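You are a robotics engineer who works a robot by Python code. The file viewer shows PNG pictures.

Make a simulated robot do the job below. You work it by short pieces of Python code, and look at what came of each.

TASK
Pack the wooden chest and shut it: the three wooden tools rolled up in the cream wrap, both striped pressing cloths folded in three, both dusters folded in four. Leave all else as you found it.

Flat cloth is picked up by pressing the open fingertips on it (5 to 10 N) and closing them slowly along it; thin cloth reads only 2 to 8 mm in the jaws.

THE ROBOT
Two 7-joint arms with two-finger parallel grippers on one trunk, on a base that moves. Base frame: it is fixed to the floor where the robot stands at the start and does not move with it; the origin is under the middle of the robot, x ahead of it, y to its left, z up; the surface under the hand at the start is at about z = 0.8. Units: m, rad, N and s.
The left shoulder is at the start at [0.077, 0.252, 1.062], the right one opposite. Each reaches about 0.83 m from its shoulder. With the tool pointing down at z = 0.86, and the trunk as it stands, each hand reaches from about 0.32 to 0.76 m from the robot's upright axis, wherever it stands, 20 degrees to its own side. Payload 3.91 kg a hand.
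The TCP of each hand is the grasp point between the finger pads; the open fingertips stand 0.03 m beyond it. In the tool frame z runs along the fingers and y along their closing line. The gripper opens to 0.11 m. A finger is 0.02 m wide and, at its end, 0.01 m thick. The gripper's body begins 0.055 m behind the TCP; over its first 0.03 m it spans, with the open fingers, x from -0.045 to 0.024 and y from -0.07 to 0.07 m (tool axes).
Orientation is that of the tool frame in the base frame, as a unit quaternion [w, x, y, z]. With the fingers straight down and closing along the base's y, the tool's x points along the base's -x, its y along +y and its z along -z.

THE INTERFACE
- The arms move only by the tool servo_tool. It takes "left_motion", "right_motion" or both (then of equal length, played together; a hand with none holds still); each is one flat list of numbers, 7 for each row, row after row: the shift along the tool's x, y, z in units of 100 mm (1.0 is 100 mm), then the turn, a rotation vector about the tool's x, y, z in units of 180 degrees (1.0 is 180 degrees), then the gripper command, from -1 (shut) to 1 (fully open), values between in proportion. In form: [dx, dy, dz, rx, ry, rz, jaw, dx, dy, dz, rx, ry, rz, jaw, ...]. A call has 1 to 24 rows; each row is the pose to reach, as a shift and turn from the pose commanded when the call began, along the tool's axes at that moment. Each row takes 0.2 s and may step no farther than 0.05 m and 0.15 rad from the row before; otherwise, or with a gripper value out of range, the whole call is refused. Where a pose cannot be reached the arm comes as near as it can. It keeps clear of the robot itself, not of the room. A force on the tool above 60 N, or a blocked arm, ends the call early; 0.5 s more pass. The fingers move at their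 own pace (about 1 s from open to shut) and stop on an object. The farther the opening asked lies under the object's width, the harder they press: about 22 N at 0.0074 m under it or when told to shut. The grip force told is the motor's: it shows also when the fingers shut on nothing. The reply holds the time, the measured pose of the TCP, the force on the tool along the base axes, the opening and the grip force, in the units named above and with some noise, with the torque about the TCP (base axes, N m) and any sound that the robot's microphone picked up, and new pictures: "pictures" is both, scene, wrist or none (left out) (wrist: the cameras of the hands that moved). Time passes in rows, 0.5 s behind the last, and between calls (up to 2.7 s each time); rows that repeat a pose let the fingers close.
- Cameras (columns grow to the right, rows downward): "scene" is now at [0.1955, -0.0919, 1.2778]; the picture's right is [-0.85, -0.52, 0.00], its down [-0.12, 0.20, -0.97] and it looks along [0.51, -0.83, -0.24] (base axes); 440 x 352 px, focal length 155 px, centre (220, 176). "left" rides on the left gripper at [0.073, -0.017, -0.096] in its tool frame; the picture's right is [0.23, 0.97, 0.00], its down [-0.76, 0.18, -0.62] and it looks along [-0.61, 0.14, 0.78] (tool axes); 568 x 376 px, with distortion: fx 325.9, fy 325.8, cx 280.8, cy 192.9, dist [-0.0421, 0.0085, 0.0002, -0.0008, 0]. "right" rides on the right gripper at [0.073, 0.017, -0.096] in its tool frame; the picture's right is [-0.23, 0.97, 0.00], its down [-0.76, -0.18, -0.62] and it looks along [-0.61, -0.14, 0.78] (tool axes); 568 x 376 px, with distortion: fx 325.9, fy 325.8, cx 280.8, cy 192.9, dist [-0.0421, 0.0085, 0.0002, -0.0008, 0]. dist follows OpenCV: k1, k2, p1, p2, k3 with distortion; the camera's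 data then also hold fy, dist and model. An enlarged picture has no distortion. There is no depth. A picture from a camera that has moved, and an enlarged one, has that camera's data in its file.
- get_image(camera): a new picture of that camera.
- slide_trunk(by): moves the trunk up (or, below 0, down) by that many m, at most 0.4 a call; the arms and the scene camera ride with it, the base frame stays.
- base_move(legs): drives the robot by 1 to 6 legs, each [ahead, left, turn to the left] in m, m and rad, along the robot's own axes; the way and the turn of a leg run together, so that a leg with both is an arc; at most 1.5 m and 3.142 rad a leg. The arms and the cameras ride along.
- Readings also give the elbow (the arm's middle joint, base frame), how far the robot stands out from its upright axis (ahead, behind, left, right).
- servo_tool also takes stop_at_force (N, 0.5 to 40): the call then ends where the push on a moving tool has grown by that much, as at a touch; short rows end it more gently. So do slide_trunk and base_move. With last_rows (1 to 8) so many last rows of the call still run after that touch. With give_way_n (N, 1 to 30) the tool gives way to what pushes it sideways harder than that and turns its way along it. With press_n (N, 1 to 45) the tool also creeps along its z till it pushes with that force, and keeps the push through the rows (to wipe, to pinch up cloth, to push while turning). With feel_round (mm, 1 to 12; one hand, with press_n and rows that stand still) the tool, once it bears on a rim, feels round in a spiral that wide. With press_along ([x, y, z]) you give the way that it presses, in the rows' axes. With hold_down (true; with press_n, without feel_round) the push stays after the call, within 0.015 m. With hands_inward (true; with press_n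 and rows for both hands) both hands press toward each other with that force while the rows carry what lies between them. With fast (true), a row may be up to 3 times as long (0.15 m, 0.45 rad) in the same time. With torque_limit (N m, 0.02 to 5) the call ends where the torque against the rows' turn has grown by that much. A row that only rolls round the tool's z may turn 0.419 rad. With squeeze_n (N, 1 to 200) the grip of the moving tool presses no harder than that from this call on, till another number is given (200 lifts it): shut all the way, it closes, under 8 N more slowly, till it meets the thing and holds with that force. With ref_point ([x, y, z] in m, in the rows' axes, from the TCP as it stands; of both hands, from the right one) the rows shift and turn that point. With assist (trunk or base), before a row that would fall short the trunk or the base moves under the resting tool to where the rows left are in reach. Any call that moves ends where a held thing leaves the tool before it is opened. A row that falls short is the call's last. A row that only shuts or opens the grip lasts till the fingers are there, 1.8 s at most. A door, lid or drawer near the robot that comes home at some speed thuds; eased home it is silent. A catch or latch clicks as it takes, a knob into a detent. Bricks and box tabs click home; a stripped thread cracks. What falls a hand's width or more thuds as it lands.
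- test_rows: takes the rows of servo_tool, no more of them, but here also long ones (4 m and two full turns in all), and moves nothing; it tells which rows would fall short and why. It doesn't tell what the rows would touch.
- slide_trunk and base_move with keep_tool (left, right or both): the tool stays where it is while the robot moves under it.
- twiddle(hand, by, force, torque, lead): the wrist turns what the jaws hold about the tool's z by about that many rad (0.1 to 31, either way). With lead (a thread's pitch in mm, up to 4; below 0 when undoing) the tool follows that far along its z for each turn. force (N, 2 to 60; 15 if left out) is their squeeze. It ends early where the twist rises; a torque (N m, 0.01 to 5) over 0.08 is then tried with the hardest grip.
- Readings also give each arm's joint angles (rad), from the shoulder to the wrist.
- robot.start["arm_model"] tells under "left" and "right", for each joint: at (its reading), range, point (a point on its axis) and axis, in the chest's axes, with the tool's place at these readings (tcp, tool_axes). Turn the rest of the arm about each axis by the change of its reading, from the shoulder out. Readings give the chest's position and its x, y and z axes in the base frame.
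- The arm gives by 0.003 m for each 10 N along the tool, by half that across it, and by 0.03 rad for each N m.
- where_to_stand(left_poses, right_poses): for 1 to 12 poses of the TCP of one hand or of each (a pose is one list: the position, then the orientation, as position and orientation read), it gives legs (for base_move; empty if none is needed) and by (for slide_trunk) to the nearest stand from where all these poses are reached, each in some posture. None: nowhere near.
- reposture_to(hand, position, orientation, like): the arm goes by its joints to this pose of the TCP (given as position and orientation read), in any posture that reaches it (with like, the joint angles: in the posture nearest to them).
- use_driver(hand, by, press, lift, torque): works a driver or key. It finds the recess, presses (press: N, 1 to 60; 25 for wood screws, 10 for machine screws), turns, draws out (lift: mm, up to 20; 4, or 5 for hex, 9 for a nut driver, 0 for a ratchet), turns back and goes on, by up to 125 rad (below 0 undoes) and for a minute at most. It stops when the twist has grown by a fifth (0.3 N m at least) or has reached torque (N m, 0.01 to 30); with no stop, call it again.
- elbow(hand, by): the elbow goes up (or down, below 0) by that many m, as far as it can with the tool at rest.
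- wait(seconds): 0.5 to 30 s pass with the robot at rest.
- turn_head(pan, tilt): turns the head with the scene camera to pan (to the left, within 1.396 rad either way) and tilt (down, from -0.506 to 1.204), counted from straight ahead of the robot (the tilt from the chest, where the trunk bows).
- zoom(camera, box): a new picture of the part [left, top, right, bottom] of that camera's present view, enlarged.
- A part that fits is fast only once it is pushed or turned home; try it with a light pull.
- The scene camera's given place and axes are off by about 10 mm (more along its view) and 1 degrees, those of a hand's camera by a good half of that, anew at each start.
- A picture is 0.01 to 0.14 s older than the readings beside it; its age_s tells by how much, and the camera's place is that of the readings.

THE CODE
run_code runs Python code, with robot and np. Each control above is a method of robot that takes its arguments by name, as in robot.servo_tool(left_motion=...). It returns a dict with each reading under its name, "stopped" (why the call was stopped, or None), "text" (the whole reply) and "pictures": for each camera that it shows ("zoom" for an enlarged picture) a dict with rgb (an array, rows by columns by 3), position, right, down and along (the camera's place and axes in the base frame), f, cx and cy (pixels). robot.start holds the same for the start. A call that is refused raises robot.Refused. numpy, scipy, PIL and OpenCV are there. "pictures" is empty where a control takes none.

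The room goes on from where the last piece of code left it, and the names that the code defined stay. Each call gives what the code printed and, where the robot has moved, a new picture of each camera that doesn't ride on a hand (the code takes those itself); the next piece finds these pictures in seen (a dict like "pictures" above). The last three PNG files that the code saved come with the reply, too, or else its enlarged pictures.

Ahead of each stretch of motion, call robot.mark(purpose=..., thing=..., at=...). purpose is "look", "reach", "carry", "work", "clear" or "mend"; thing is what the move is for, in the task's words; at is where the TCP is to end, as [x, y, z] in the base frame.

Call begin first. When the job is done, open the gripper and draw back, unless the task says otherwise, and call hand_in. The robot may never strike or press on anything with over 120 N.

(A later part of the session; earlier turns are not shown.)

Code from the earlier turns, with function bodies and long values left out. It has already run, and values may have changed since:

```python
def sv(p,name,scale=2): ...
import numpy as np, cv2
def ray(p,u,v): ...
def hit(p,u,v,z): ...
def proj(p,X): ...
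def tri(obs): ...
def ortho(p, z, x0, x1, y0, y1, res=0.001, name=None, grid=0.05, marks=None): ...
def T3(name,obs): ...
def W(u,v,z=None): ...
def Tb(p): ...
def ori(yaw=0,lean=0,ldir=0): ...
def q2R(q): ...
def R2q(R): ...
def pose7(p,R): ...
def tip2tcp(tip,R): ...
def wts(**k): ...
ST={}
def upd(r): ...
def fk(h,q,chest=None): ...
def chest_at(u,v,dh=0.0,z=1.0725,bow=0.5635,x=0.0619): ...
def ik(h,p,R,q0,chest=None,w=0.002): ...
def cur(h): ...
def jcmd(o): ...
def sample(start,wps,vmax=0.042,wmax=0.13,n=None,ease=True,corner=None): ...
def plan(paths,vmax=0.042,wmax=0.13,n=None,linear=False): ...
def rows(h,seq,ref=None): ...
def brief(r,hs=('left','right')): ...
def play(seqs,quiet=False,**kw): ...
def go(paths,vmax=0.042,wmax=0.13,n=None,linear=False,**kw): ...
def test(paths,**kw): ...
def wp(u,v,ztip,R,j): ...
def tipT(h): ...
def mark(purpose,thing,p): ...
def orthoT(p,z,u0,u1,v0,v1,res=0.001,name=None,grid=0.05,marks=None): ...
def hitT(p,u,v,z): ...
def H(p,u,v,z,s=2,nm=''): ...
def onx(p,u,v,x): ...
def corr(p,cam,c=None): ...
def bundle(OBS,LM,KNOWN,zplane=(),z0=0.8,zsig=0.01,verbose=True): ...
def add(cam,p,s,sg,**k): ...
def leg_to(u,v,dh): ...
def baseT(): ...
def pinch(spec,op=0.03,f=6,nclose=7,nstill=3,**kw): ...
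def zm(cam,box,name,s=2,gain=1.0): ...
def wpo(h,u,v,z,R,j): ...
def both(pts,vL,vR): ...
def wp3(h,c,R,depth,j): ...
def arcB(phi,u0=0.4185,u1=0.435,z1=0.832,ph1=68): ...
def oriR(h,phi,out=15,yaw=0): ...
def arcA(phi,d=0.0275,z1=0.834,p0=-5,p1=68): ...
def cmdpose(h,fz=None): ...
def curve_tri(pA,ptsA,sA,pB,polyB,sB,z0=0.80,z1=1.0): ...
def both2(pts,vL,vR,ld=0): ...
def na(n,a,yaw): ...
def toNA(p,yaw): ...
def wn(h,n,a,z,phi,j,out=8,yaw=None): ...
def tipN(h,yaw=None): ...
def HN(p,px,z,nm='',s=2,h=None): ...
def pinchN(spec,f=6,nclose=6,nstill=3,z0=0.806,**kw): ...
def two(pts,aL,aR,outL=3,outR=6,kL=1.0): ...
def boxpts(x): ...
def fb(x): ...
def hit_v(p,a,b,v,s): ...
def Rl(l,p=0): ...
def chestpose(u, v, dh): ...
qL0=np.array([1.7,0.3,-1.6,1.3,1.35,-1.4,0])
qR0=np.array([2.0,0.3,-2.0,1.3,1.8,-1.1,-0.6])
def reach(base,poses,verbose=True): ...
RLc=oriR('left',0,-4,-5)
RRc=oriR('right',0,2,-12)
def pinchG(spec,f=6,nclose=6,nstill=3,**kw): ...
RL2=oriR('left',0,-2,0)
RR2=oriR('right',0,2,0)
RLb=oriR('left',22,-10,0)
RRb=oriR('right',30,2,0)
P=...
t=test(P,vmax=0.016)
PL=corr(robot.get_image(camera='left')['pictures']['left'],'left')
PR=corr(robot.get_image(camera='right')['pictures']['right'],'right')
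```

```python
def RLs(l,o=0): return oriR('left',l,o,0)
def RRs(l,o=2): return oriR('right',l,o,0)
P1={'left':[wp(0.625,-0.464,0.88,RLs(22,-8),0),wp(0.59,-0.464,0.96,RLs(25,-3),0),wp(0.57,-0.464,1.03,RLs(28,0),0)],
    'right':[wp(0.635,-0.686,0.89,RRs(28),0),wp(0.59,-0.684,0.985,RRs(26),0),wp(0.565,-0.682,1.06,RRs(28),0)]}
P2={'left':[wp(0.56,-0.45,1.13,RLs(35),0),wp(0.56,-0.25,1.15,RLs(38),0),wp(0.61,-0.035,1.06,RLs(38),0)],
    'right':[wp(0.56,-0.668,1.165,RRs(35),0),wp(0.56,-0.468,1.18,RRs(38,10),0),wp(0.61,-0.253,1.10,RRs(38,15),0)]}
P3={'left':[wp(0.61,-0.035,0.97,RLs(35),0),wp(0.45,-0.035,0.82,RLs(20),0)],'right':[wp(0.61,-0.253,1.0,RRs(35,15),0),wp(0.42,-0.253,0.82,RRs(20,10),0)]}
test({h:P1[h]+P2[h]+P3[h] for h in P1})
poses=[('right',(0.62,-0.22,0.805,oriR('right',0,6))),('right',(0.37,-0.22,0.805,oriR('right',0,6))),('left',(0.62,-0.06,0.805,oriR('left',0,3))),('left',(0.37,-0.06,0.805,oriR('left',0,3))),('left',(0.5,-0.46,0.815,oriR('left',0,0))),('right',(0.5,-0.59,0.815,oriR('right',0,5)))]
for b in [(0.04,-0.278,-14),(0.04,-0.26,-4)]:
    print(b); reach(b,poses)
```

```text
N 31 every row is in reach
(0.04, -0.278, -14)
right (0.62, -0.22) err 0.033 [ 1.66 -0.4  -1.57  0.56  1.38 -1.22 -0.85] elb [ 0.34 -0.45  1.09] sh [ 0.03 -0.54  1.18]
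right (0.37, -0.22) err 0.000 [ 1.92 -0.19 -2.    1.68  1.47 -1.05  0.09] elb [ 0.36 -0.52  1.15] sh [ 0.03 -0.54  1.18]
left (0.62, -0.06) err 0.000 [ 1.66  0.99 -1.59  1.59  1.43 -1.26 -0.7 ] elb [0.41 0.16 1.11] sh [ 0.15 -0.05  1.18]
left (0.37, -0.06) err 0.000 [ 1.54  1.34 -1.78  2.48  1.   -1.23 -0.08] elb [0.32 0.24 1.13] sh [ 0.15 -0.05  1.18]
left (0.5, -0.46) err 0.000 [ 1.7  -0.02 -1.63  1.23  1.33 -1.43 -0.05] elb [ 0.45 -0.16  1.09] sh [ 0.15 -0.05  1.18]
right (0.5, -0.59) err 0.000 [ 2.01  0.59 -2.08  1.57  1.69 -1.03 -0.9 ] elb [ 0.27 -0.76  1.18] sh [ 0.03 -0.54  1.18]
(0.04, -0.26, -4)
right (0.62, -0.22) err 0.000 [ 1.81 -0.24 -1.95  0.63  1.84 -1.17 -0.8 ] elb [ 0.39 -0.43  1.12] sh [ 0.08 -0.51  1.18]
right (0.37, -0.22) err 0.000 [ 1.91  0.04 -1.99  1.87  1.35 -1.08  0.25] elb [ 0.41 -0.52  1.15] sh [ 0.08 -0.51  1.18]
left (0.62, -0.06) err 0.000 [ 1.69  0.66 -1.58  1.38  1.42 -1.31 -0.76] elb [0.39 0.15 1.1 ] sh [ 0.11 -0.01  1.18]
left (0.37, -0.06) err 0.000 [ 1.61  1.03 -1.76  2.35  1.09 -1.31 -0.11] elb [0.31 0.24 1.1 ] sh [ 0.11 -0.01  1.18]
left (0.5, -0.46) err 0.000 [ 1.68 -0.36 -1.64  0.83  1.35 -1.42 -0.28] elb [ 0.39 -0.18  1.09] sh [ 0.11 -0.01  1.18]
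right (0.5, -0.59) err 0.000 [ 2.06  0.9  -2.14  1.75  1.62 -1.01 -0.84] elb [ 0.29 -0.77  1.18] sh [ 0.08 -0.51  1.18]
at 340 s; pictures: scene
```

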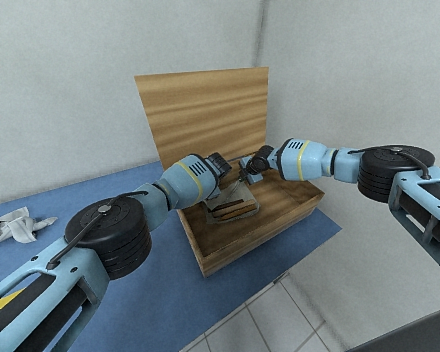

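```python
mark('mend','cream wrap',tip2tcp(W(0.33,-0.03,0.82),RLs(10)))
r=go(P1,vmax=0.022)
Ze=zm('scene',[160,140,300,252],'ze.png',3,1.4)
PL=corr(robot.get_image(camera='left')['pictures']['left'],'left'); sv(PL,'l.png',2)
PR=corr(robot.get_image(camera='right')['pictures']['right'],'right'); sv(PR,'r.png',2)
```

```text
t=343.0 
 left T[ 0.556  -0.4635  1.0565] z^[ 0.47 -0.   -0.88] open 0.0017 grip 9.6 F[-0.4 -1.3  0.5] q[ 2.04  0.   -1.51  1.43  1.15 -1.68  0.06] elbowT[ 0.47 -0.16  1.2 ]
 right T[ 0.5508 -0.6847  1.0867] z^[ 0.46  0.04 -0.88] open 0.0068 grip 8.3 F[-0.   0.2  0. ] q[ 2.3   0.9  -1.79  1.71  1.56 -1.15 -1.  ] elbowT[ 0.18 -0.82  1.24]
  > left joints allow a turn about the tool's z of: [3.142, -3.142]
  > right joints allow a turn about the tool's z of: [4.014, -1.92]
 rows 12 err 0.0017
at 345 s; pictures: scene, ze.png, l.png, r.png
```

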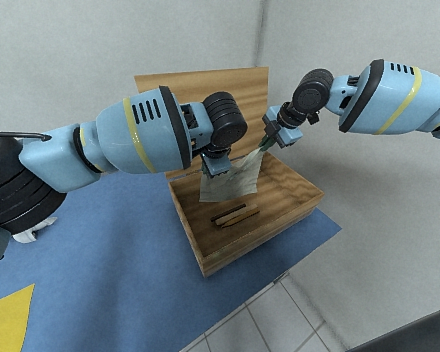

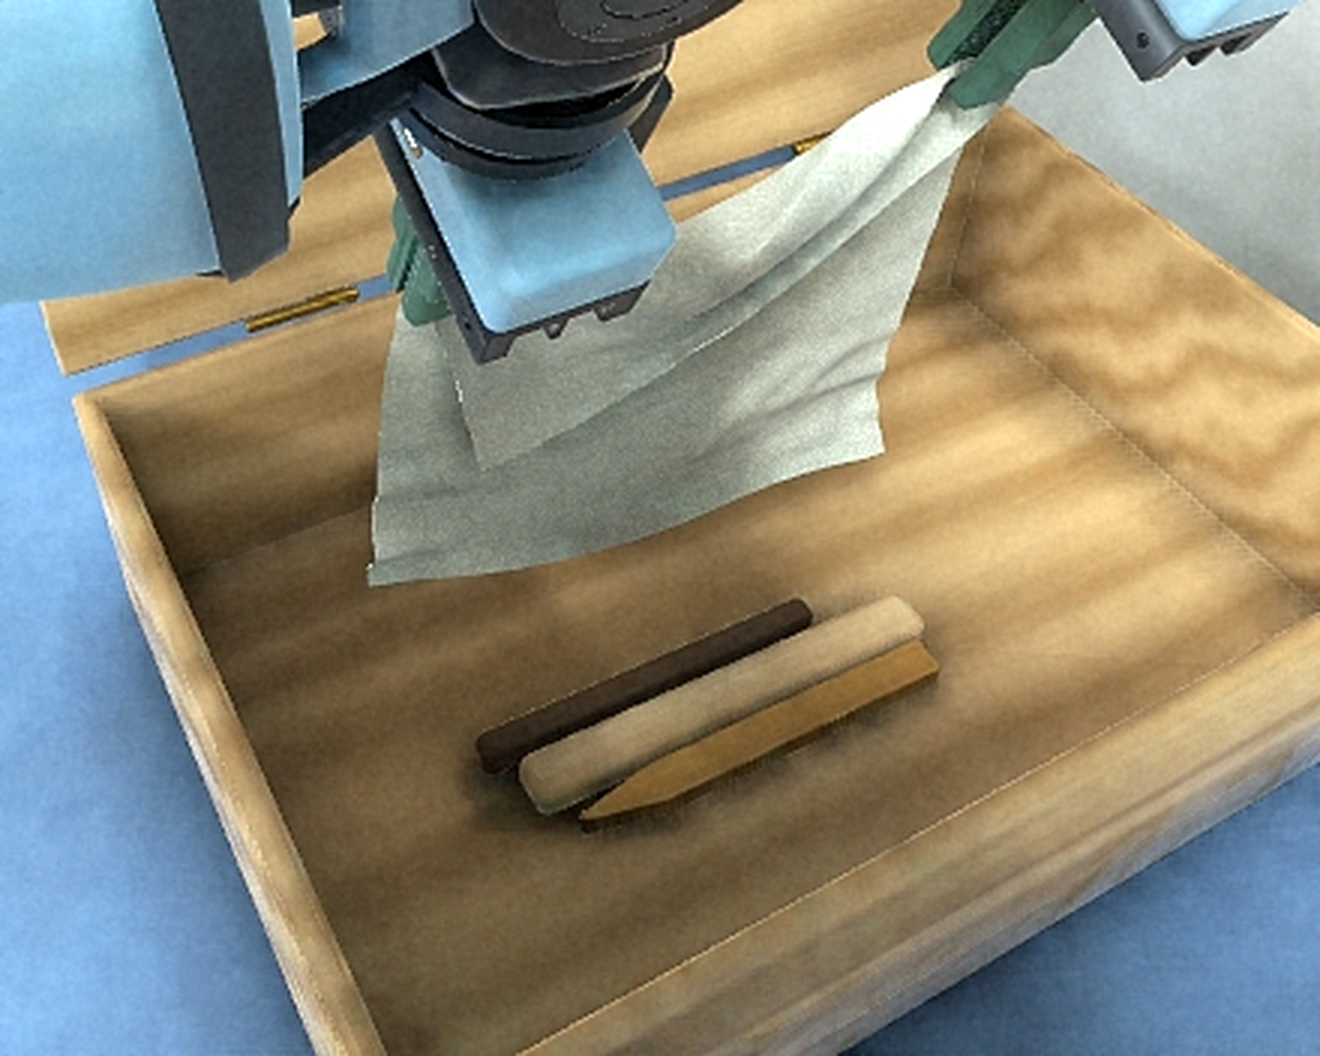

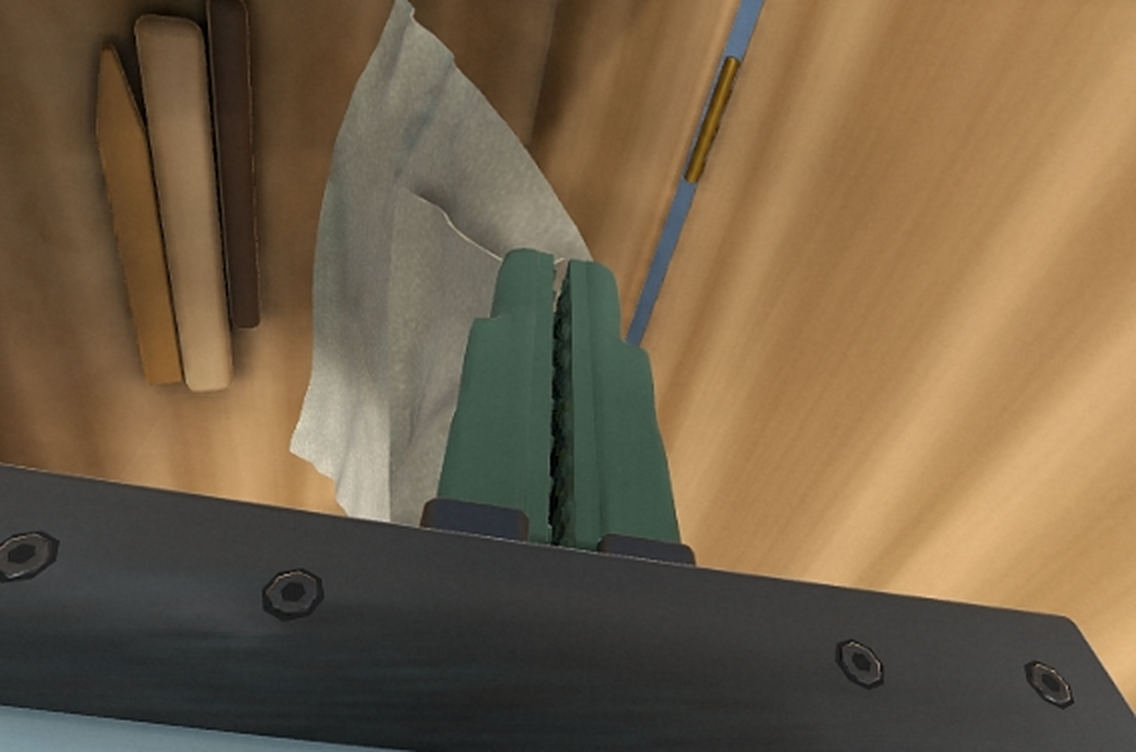

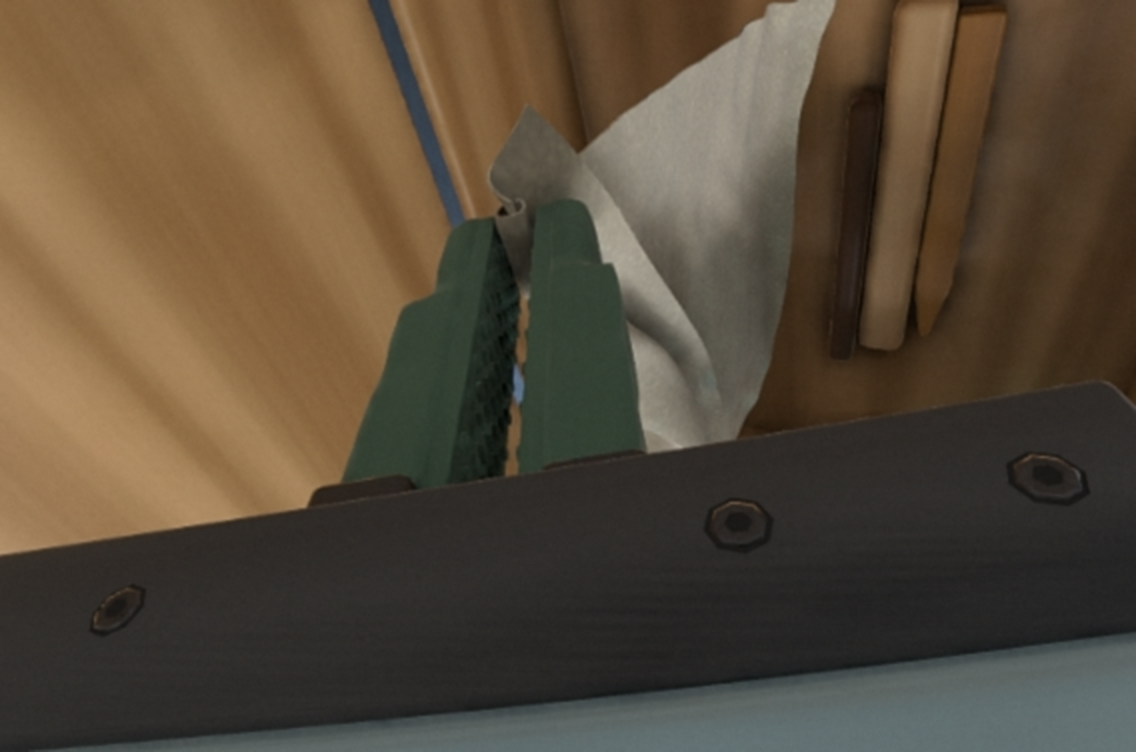

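```python
for nm,a,b in [('low L',(368,586),(405,3)),('low R',(884,453),(291,450)),('hem corner',(483,470),(408,190))]:
    X,e=tri([(Ze,a[0]/3,a[1]/3),(PL,b[0]/2,b[1]/2)]); print(nm,Tb(X).round(4),np.round(e,4))
for nm,px,z in [('orange tip',(110,44),0.817),('orange R',(165,382),0.817),('pale L',(168,18),0.822),('pale R',(208,390),0.822),('dark R',(246,326),0.824),('dark L',(226,10),0.824)]: H(PL,px[0],px[1],z,2,nm)
vl,vr=-0.026,-0.245
P2={'left':[wp(0.55,-0.44,1.13,RLs(30),0),wp(0.47,-0.24,1.14,RLs(25),0),wp(0.385,vl-0.01,1.06,RLs(12),0),wp(0.365,vl,0.985,RLs(8),0),wp(0.44,vl,0.93,RLs(3),0),wp(0.50,vl,0.865,RLs(0),0),wp(0.525,vl,0.815,RLs(0),0)],
    'right':[wp(0.545,-0.658,1.16,RRs(30),0),wp(0.465,-0.458,1.17,RRs(25,8),0),wp(0.375,vr-0.01,1.09,RRs(10,8),0),wp(0.355,vr,1.01,RRs(5,4),0),wp(0.44,vr,0.95,RRs(3,2),0),wp(0.51,vr,0.88,RRs(0,0),0),wp(0.54,vr,0.82,RRs(0,0),0)]}
test(P2)
test({'right':[wp(0.5,-0.3,1.1,RRs(10,5),0),wp(0.575,-0.235,0.806,RRs(0,4),0),wp(0.36,-0.235,0.806,RRs(0,2),0),wp(0.53,-0.235,0.82,RRs(-12,4),0)],'left':[wp(0.5,-0.1,1.1,RLs(10,5),0),wp(0.585,-0.06,0.802,RLs(0,2),0),wp(0.37,-0.06,0.802,RLs(0,2),0),wp(0.53,-0.06,0.82,RLs(-12,2),0)]})
```

```text
low L [ 0.58   -0.4379  0.8819] [0.0008 0.0008]
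low R [ 0.5391 -0.6522  0.8865] [0.0044 0.0044]
hem corner [ 0.5677 -0.4824  0.9382] [0.0001 0.0001]
orange tip [ 0.4863 -0.4795  0.817 ]
orange R [ 0.4845 -0.6498  0.817 ]
pale L [ 0.5072 -0.4668  0.822 ]
pale R [ 0.5046 -0.6549  0.822 ]
dark R [ 0.5264 -0.6125  0.824 ]
dark L [ 0.5276 -0.4611  0.824 ]
N 24 left hand would fall short: row 12, 13, 14, 15, 16, 17, 18, 19, 20 (row 12: joint 4 at its end (1 is at the shoulder); short by 0.016 m and 0.017 rad; another posture of the arm reaches the last pose; with assist the robot looks for a place from which the rows are in reach)
N 41 right hand would fall short: row 14, 15, 16, 17, 24 (row 14: the arm would meet the robot's body; short by 0.009 m and 0.0 rad; no clear posture reaches the last pose from here; it does with the base 0.1 m ahead and 0.0 to the left; it does with the tool turned by [0.14, -0.209, -0.052] rad about the base axes; with assist the robot looks for a place from which the rows are in reach)
at 345 s; pictures: scene
```

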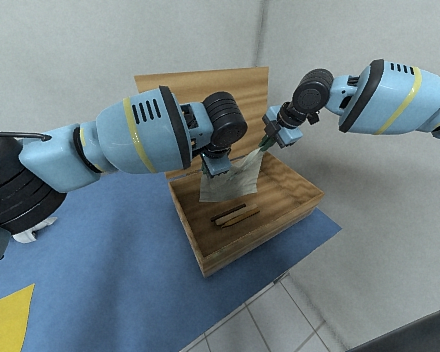

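```python
poses=[('right',(0.575,-0.235,0.805,RRs(0,4))),('right',(0.53,-0.235,0.815,RRs(-10,4))),('left',(0.38,-0.04,0.98,RLs(0,0))),('left',(0.38,-0.06,0.80,RLs(0,2))),('left',(0.46,-0.475,0.815,RLs(0,0))),('left',(0.52,-0.475,0.87,RLs(0,0)))]
for b in [(0.04,-0.26,-4),(0.04,-0.27,-8),(0.04,-0.30,-4),(0.04,-0.32,0),(0.02,-0.29,-5)]:
    ch=chestpose(*b); s=''
    for h,(u,v,z,R) in poses:
        q=(qL0 if h=='left' else qR0).copy()
        for _ in range(3): q,e=ik(h,wp(u,v,z,R,0)[0],R,q,ch)
        s+=' | %s e%.3f q2 %.2f q4 %.2f'%(h[0],e,q[1],q[3])
    print(b,s)
```

```text
(0.04, -0.26, -4)  | r e0.000 q2 -0.09 q4 1.04 | r e0.000 q2 -0.06 q4 1.10 | l e0.000 q2 1.10 q4 2.46 | l e0.000 q2 1.01 q4 2.31 | l e0.000 q2 -0.37 q4 0.95 | l e0.005 q2 -0.40 q4 0.76
(0.04, -0.27, -8)  | r e0.000 q2 -0.23 q4 0.87 | r e0.000 q2 -0.20 q4 0.94 | l e0.002 q2 1.25 q4 2.51 | l e0.000 q2 1.14 q4 2.37 | l e0.000 q2 -0.23 q4 1.12 | l e0.000 q2 -0.26 q4 0.92
(0.04, -0.3, -4)  | r e0.000 q2 -0.21 q4 0.89 | r e0.000 q2 -0.19 q4 0.95 | l e0.000 q2 1.26 q4 2.47 | l e0.000 q2 1.14 q4 2.32 | l e0.000 q2 -0.22 q4 1.18 | l e0.000 q2 -0.26 q4 0.97
(0.04, -0.32, 0)  | r e0.000 q2 -0.17 q4 0.94 | r e0.000 q2 -0.14 q4 1.00 | l e0.000 q2 1.21 q4 2.40 | l e0.000 q2 1.10 q4 2.27 | l e0.000 q2 -0.24 q4 1.18 | l e0.000 q2 -0.29 q4 0.96
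(0.02, -0.29, -5)  | r e0.000 q2 -0.27 q4 0.72 | r e0.000 q2 -0.23 q4 0.81 | l e0.000 q2 1.22 q4 2.41 | l e0.000 q2 1.11 q4 2.27 | l e0.000 q2 -0.24 q4 1.06 | l e0.000 q2 -0.31 q4 0.82
at 345 s; pictures: none, as the robot has not moved
```

```python
r=go({'left':[wp(0.55,-0.42,1.105,RLs(28),0)],'right':[wp(0.545,-0.638,1.13,RRs(28,4),0)]},vmax=0.035,quiet=True)
r=upd(robot.base_move(legs=[leg_to(0.04,-0.29,-4)])); brief(r); print(baseT(),tipT('left'),tipT('right'))
P2={'left':[wp(0.48,-0.15,1.10,RLs(15),0),wp(0.40,vl-0.005,1.02,RLs(0),0),wp(0.385,vl,0.955,RLs(0),0),wp(0.425,vl,0.915,RLs(0),0),wp(0.485,vl,0.86,RLs(0),0),wp(0.51,vl,0.815,RLs(0),0)],
    'right':[wp(0.475,-0.368,1.125,RRs(15,6),0),wp(0.39,vr-0.005,1.045,RRs(0,4),0),wp(0.375,vr,0.98,RRs(0,3),0),wp(0.425,vr,0.935,RRs(0,2),0),wp(0.495,vr,0.875,RRs(0,1),0),wp(0.53,vr,0.82,RRs(0,1),0)]}
test(P2,vmax=0.035)
```

```text
t=348.2 
 left T[ 0.5529 -0.3457  1.1314] z^[ 0.47  0.09 -0.88] open 0.0017 grip 9.0 F[-0.  -1.4  0.6] q[ 2.21  0.12 -1.48  1.6   1.32 -1.76  0.1 ] elbowT[ 0.44 -0.06  1.26]
 right T[ 0.5849 -0.5627  1.1569] z^[ 0.45  0.15 -0.88] open 0.0068 grip 8.0 F[ 0.   0.4 -0.3] q[ 2.45  0.86 -1.76  1.78  1.66 -1.25 -0.91] elbowT[ 0.27 -0.8   1.28]
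(array([ 0.042, -0.292]), -4.4) [ 0.56691351 -0.34312327  1.1049878 ] [ 0.59851646 -0.55831986  1.13050827]
N 20 every row is in reach
at 349 s; pictures: scene
```

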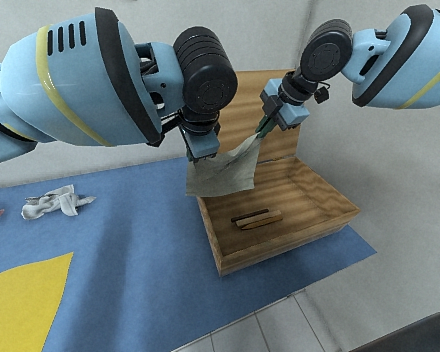

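```python
r=go(P2,vmax=0.033)
PL=corr(robot.get_image(camera='left')['pictures']['left'],'left'); sv(PL,'l.png',2)
PR=corr(robot.get_image(camera='right')['pictures']['right'],'right'); sv(PR,'r.png',2)
PS=corr(robot.get_image(camera='scene')['pictures']['scene'],'scene'); sv(PS,'s.png',2.5)
```

```text
t=355.4 
 left T[ 0.5093 -0.027   0.8442] z^[-0.  0. -1.] open 0.0017 grip 8.7 F[-0.5  0.1  0.9] q[ 1.66  1.   -1.62  1.9   1.31 -1.34 -0.57] elbowT[0.33 0.21 1.11]
 right T[ 0.5298 -0.2457  0.8501] z^[ 0.    0.02 -1.  ] open 0.0068 grip 8.9 F[ 0.  -0.2 -0.3] q[ 1.96 -0.11 -2.02  1.22  1.74 -1.13 -0.35] elbowT[ 0.41 -0.51  1.16]
  > left joints allow a turn about the tool's z of: [2.443, -3.665]
  > right joints allow a turn about the tool's z of: [3.316, -2.618]
 rows 21 err 0.0014
at 355 s; pictures: scene, l.png, r.png, s.png
```

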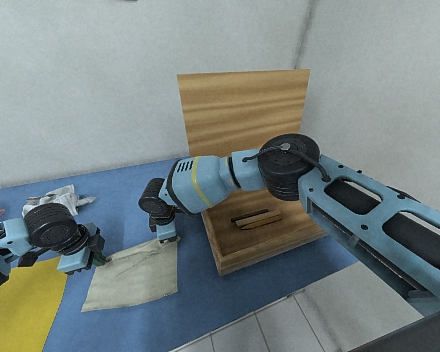

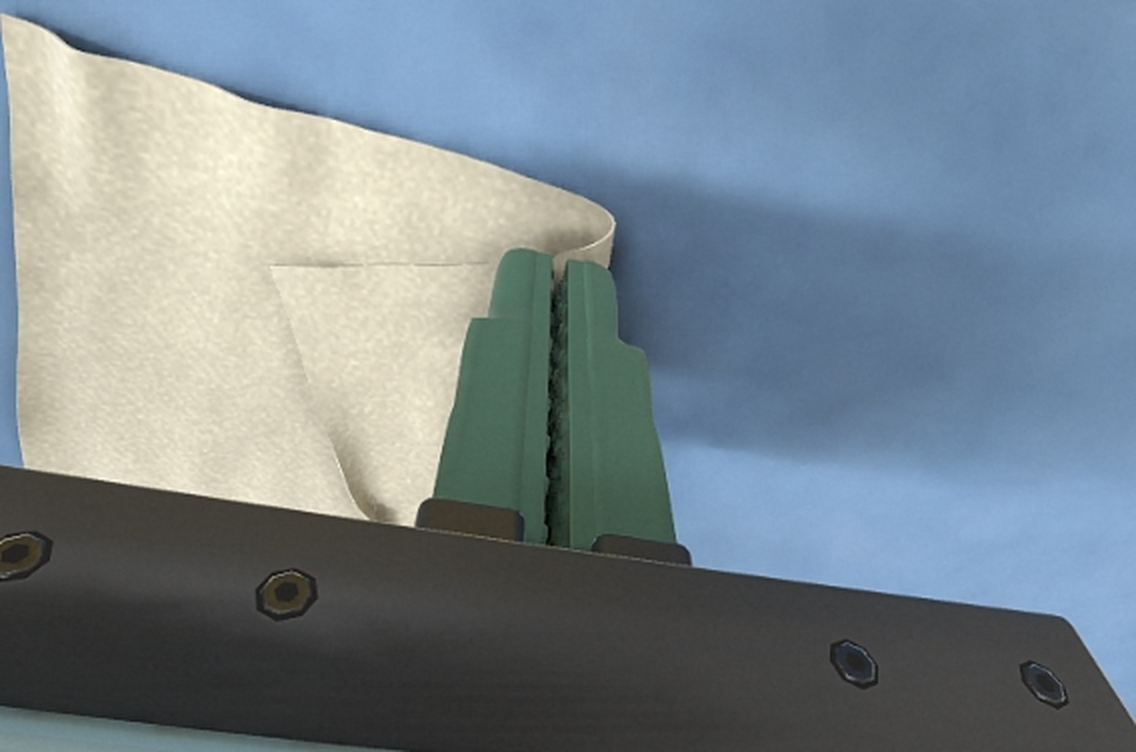

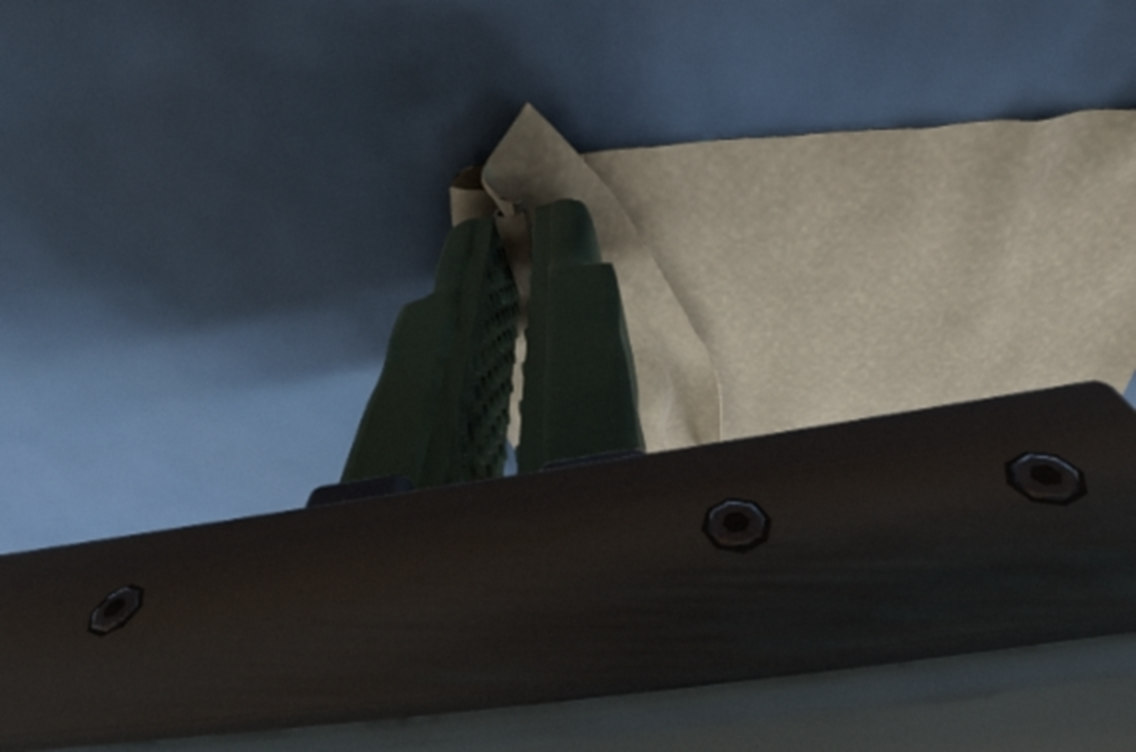

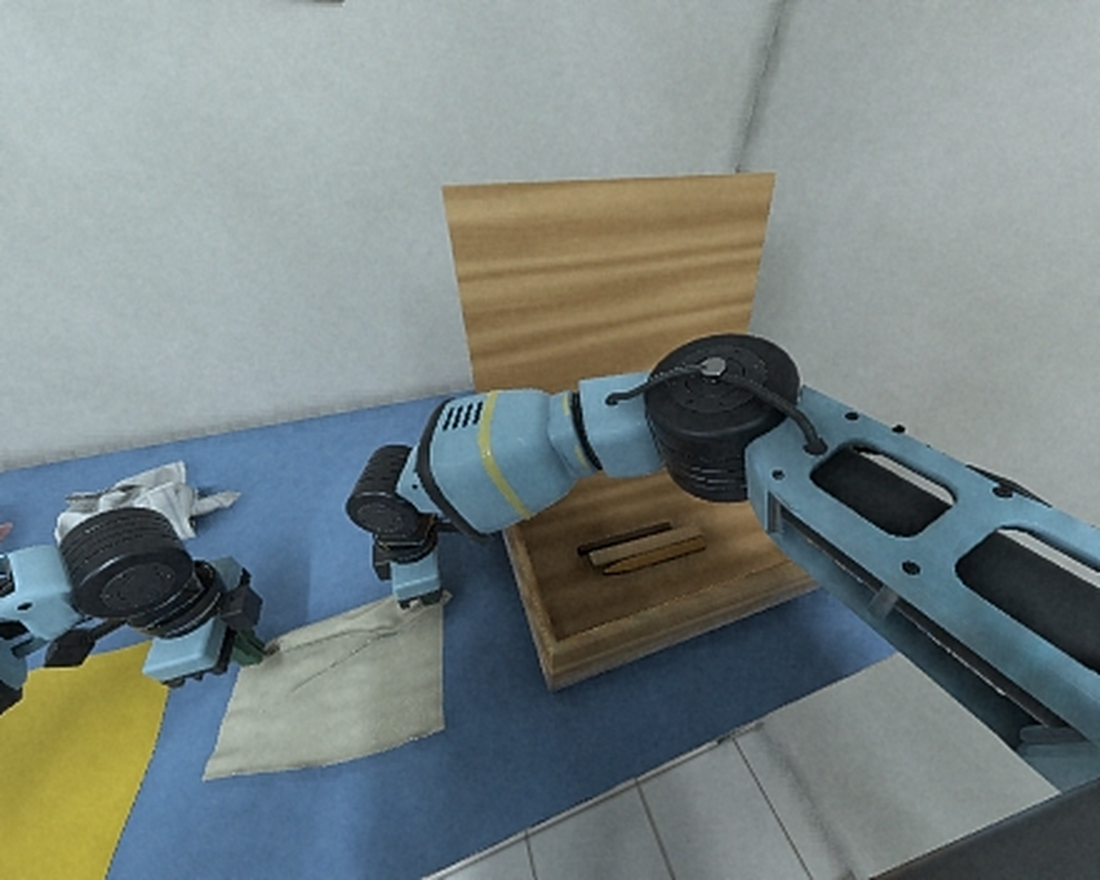

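```python
for nm,px,z in [('NL',(3,15),0.803),('hem corner',(272,267),0.805),('hem edge',(335,450),0.805),('hem side',(480,263),0.807),('fold',(614,225),0.807)]: H(PL,px[0],px[1],z,2,nm)
for nm,px,z in [('corner',(528,103),0.82),('loop',(452,190),0.812),('hem edge',(718,400),0.812),('side',(900,130),0.807)]: H(PR,px[0],px[1],z,2,nm)
r=play({'left':[wp(0.51,vl,0.813,RLs(0),0.008),wp(0.51,vl,0.815,RLs(0),0.018)]},quiet=True)
r=go({'left':[wp(0.505,vl,0.835,RLs(0),0.022),wp(0.455,-0.06,0.835,RLs(0),0.024)],'right':[wp(0.54,vr,0.822,RRs(0,1),0),wp(0.552,vr,0.822,RRs(-3,1),0)]},vmax=0.02)
ZL=zm('left',[120,0,470,290],'zl.png',2,0.9)
PR=corr(robot.get_image(camera='right')['pictures']['right'],'right'); sv(PR,'r.png',2)
```

```text
NL [0.3978 0.0028 0.803 ]
hem corner [ 0.4467 -0.0395  0.805 ]
hem edge [ 0.4618 -0.0956  0.805 ]
hem side [ 0.4934 -0.0267  0.807 ]
fold [ 0.5201 -0.0112  0.807 ]
corner [ 0.5233 -0.2751  0.82  ]
loop [ 0.5437 -0.2596  0.812 ]
hem edge [ 0.4943 -0.1889  0.812 ]
side [ 0.4517 -0.2499  0.807 ]
t=357.7 
 left T[ 0.4555 -0.0594  0.8657] z^[-0.  0. -1.] open 0.0238 grip 0.1 F[-0.2  0.2  0.7] q[ 1.66  1.03 -1.61  2.13  1.27 -1.41 -0.36] elbowT[0.32 0.21 1.11]
 right T[ 0.5535 -0.2451  0.8516] z^[-0.05  0.02 -1.  ] open 0.0068 grip 8.7 F[-0.2 -0.3 -0.6] q[ 1.92 -0.16 -1.98  1.03  1.8  -1.22 -0.5 ] elbowT[ 0.4  -0.49  1.15]
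  > left joints allow a turn about the tool's z of: [2.618, -3.316]
  > right joints allow a turn about the tool's z of: [3.491, -2.443]
 rows 5 err 0.0010
at 358 s; pictures: scene, zl.png, r.png
```

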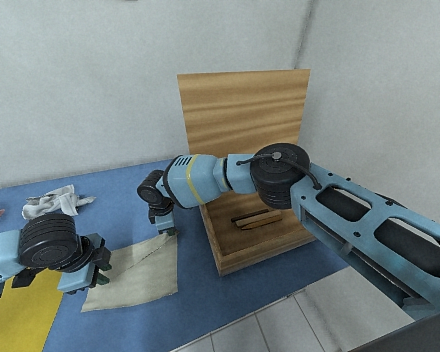

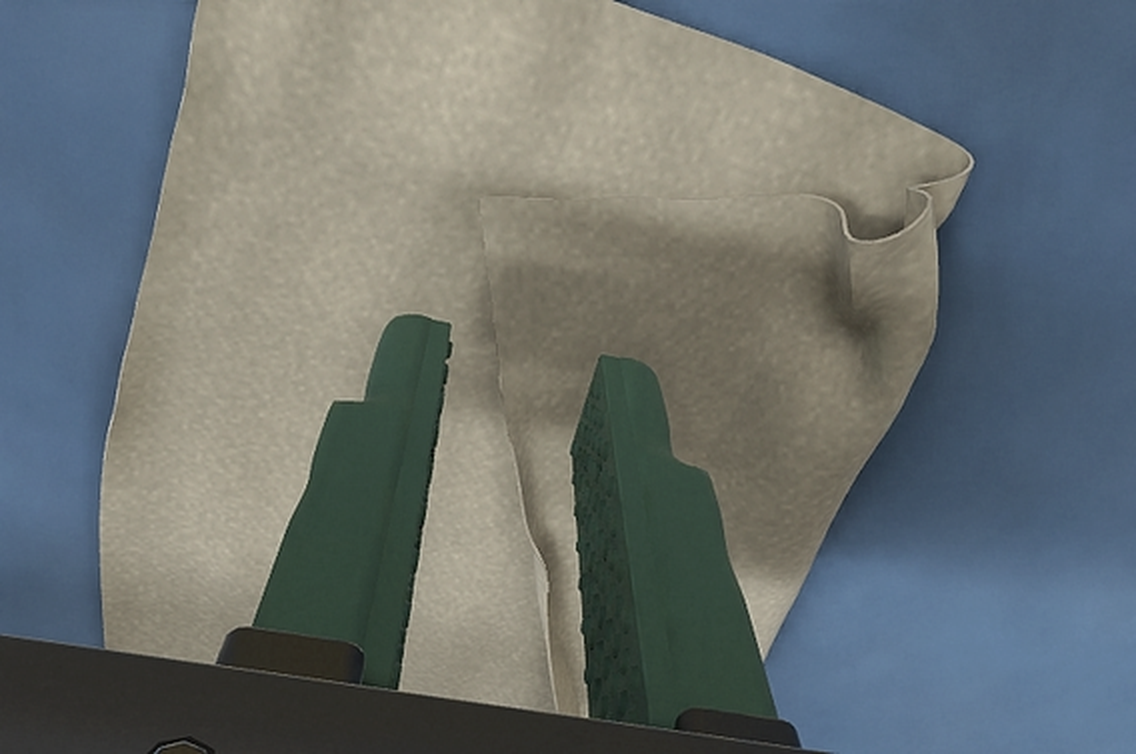

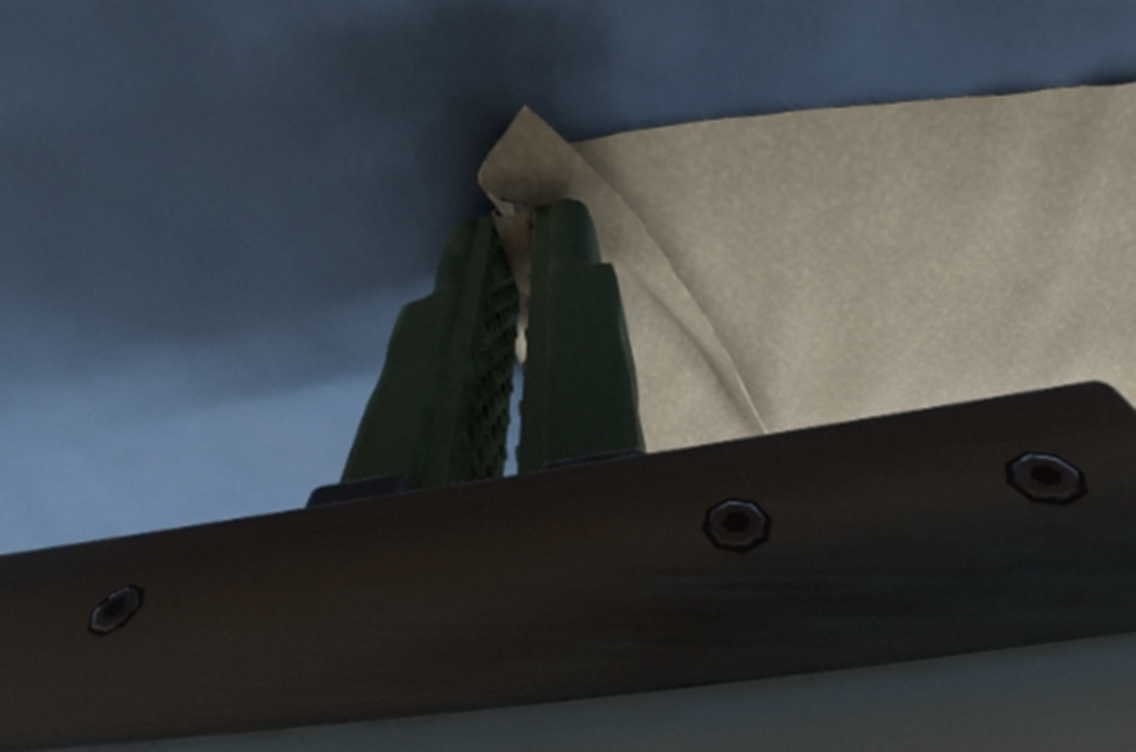

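```python
t=tipT('right')
r=go({'left':[wp(0.46,-0.06,0.82,RLs(0),0.022),wp(0.46,-0.06,0.807,RLs(0),0.022)],'right':[wp(t[0],t[1],0.821,RRs(-3,1),0.02),wp(t[0]-0.003,t[1]+0.005,0.845,RRs(0,1),0.024)]},vmax=0.012,quiet=True)
r=pinchG({'left':(0.46,-0.06,RLs(0),0.022,(-0.010,0))},f=6)
ZL=zm('left',[120,0,470,290],'zl.png',2,0.9)
ZR=zm('right',[100,20,450,290],'zr.png',2,1.3)
```

```text
t=361.3 
 left T[ 0.4512 -0.0609  0.8326] z^[ 0. -0. -1.] open 0.0013 grip 12.3 F[ 1.9 -0.3  5.6] q[ 1.62  1.01 -1.66  2.1   1.21 -1.34 -0.36] elbowT[0.32 0.21 1.1 ]
  > left joints allow a turn about the tool's z of: [2.618, -3.491]
 rows 10 err 0.0051
at 361 s; pictures: scene, zl.png, zr.png
```

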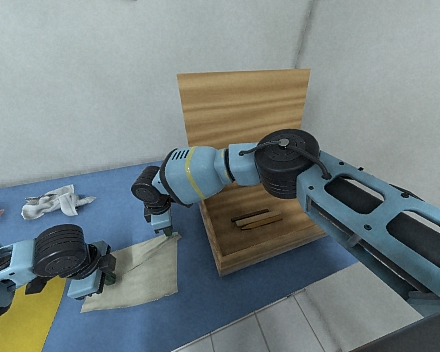

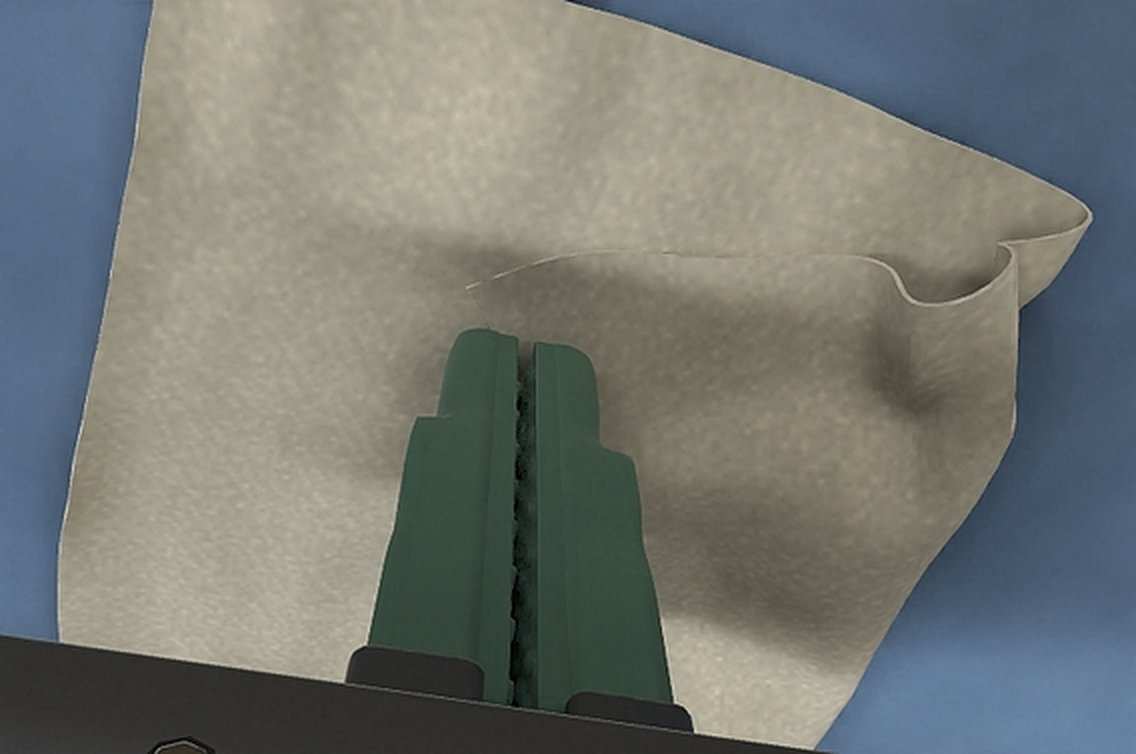

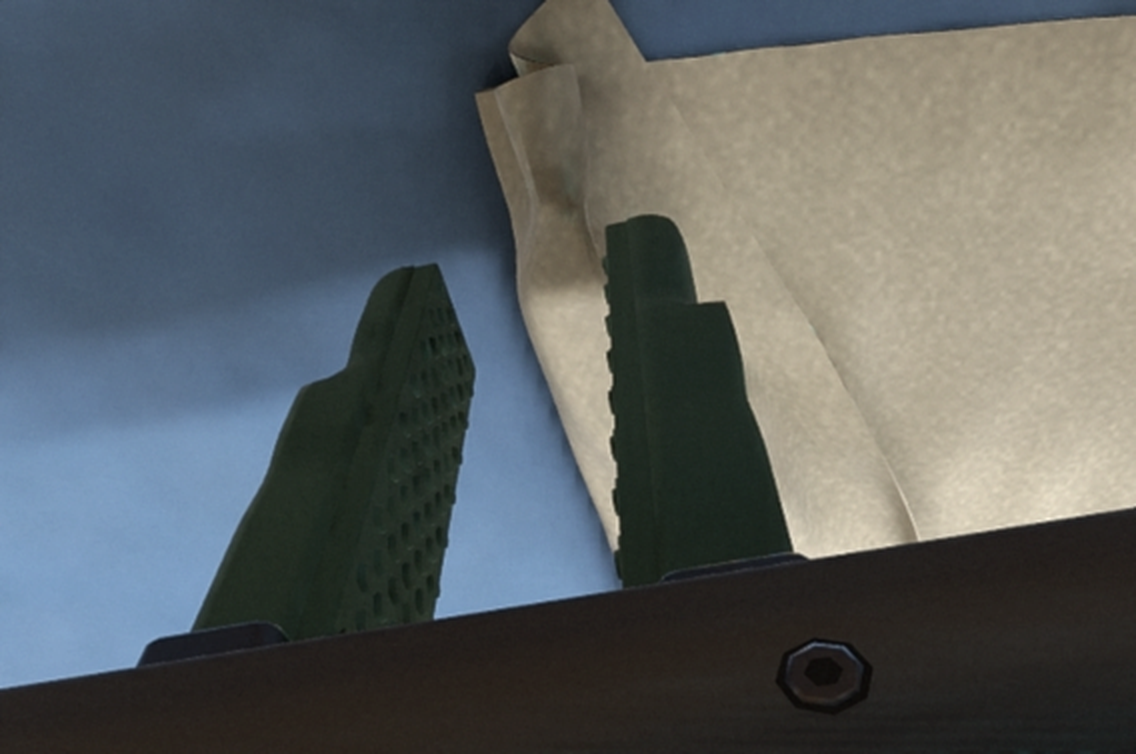

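```python
for nm,px,z in [('edge',(645,60),0.809),('edge',(690,125),0.809),('edge',(790,290),0.809),('edge',(905,500),0.809),('pleat',(582,130),0.812),('far',(505,200),0.81),('side',(900,35),0.807)]: H(ZR,px[0],px[1],z,2,nm)
ZR2=zm('right',[200,0,400,140],'zr.png',2,1.3)
```

```text
edge [ 0.5273 -0.2607  0.809 ]
edge [ 0.5216 -0.2487  0.809 ]
edge [ 0.5072 -0.2133  0.809 ]
edge [ 0.4852 -0.1525  0.809 ]
pleat [ 0.5397 -0.2531  0.812 ]
far [ 0.556  -0.2436  0.81  ]
side [ 0.4857 -0.2545  0.807 ]
at 361 s; pictures: zr.png
```

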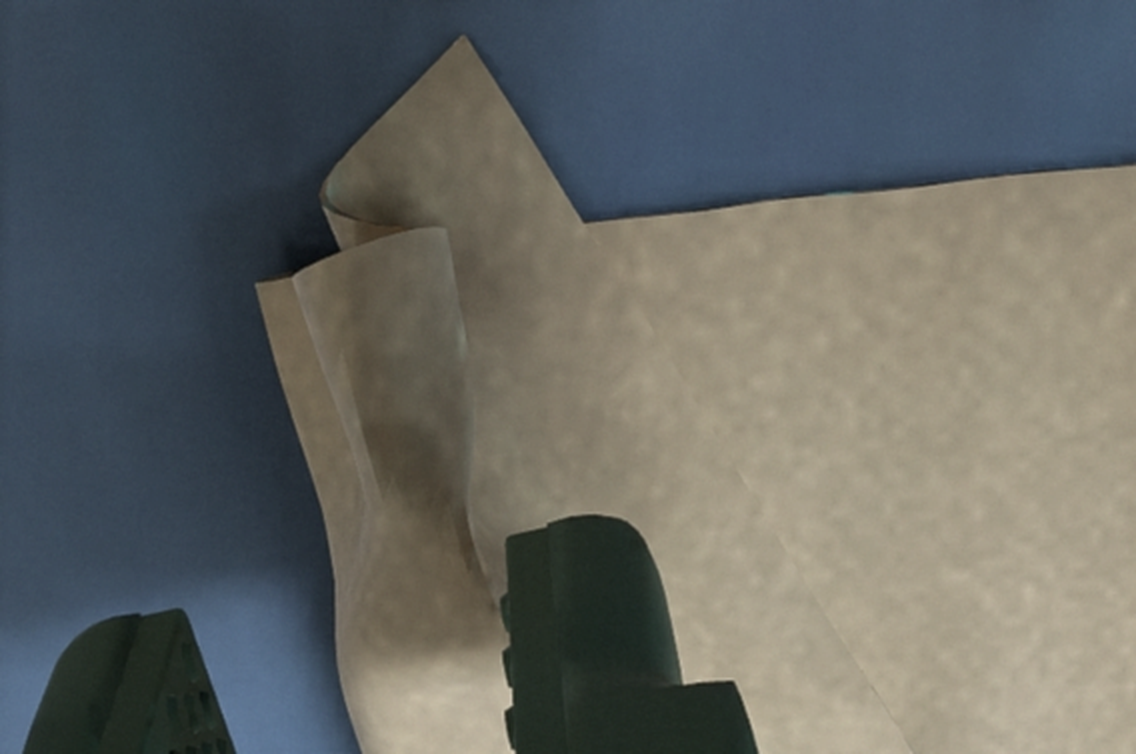

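```python
RRp=oriR('right',0,1,22)
r=go({'right':[wp(0.525,-0.228,0.826,RRp,0.02),wp(0.5195,-0.2254,0.812,RRp,0.02)]},vmax=0.015,quiet=True)
r=pinchG({'right':(0.5195,-0.2254,RRp,0.02,(-0.0083,-0.0034))},f=6)
print(tipT('right'),tipT('left'),ST['left_opening'])
P3={'left':[wp(0.462,-0.055,0.84,RLs(0),0),wp(0.52,-0.04,0.875,oriR('left',-5,0,0),0),wp(0.585,-0.032,0.855,oriR('left',-12,0,0),0),wp(0.622,-0.03,0.812,oriR('left',-20,0,0),0)],
    'right':[wp(0.516,-0.226,0.83,RRp,0),wp(0.55,-0.215,0.86,oriR('right',0,4,12),0),wp(0.592,-0.21,0.85,oriR('right',3,8,4),0),wp(0.618,-0.208,0.818,oriR('right',5,12,0),0)]}
test(P3,vmax=0.02)
ZR=zm('right',[100,20,450,290],'zr.png',2,1.3)
```

```text
t=364.9 
 right T[ 0.5132 -0.2281  0.8361] z^[ 0.    0.02 -1.  ] open 0.0067 grip 17.0 F[2.6 1.4 5.8] q[ 1.94 -0.15 -2.02  1.23  1.7  -1.12 -0.67] elbowT[ 0.41 -0.49  1.15]
  > right joints allow a turn about the tool's z of: [3.665, -2.269]
 rows 10 err 0.0059
[ 0.51321561 -0.22739965  0.80610876] [ 0.45077166 -0.0609601   0.80260024] 0.0013
N 13 every row is in reach
at 365 s; pictures: scene, zr.png
```

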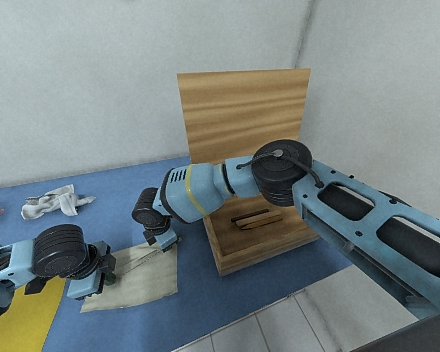

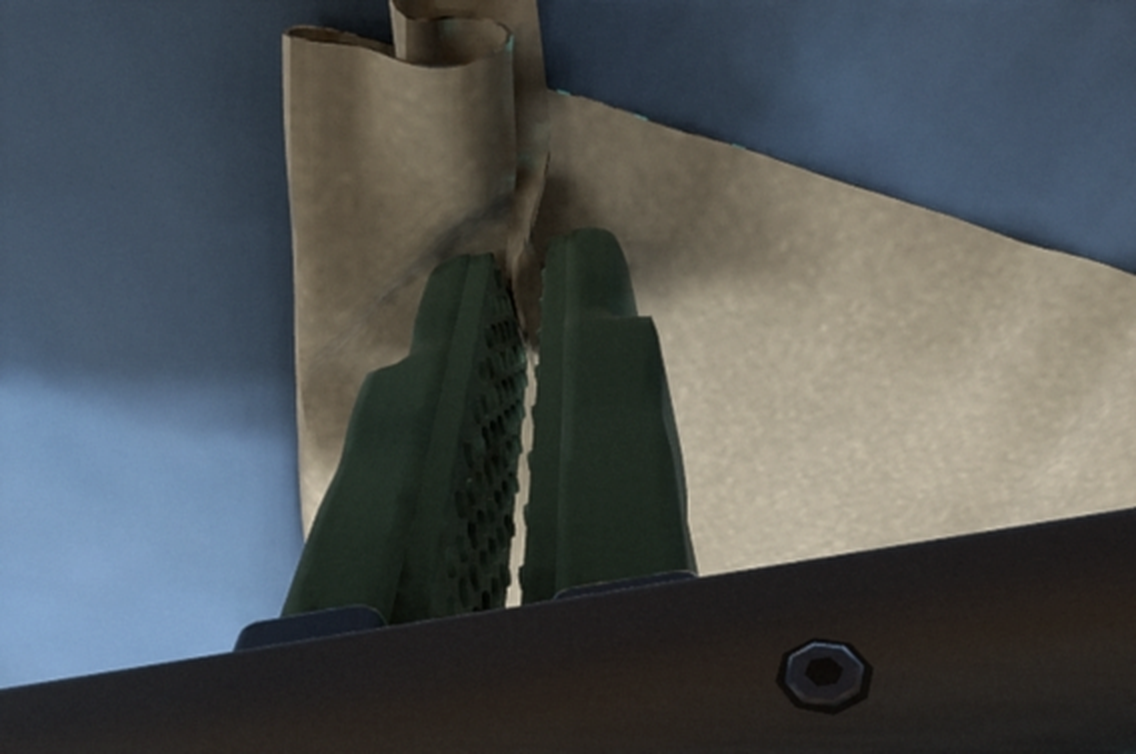

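```python
r=go({h:P3[h][:2] for h in P3},vmax=0.02)
PL=corr(robot.get_image(camera='left')['pictures']['left'],'left'); sv(PL,'l.png',2)
PR=corr(robot.get_image(camera='right')['pictures']['right'],'right'); sv(PR,'r.png',2)
Zs=zm('scene',[70,205,205,315],'zs.png',2.5,1.1)
```

```text
t=366.5 
 left T[ 0.5215 -0.0403  0.9024] z^[-0.09 -0.   -1.  ] open 0.0013 grip 12.4 F[-0.2 -1.   0.8] q[ 1.78  0.96 -1.57  1.85  1.49 -1.5  -0.6 ] elbowT[0.34 0.2  1.13]
 right T[ 0.549  -0.2179  0.8864] z^[-0.02  0.07 -1.  ] open 0.0065 grip 17.0 F[ 0.3  0.7 -0.7] q[ 1.98 -0.18 -1.94  1.07  1.82 -1.2  -0.66] elbowT[ 0.4  -0.48  1.17]
  > left joints allow a turn about the tool's z of: [2.269, -3.491]
  > right joints allow a turn about the tool's z of: [3.316, -2.269]
 rows 6 err 0.0039
at 367 s; pictures: scene, l.png, r.png, zs.png
```

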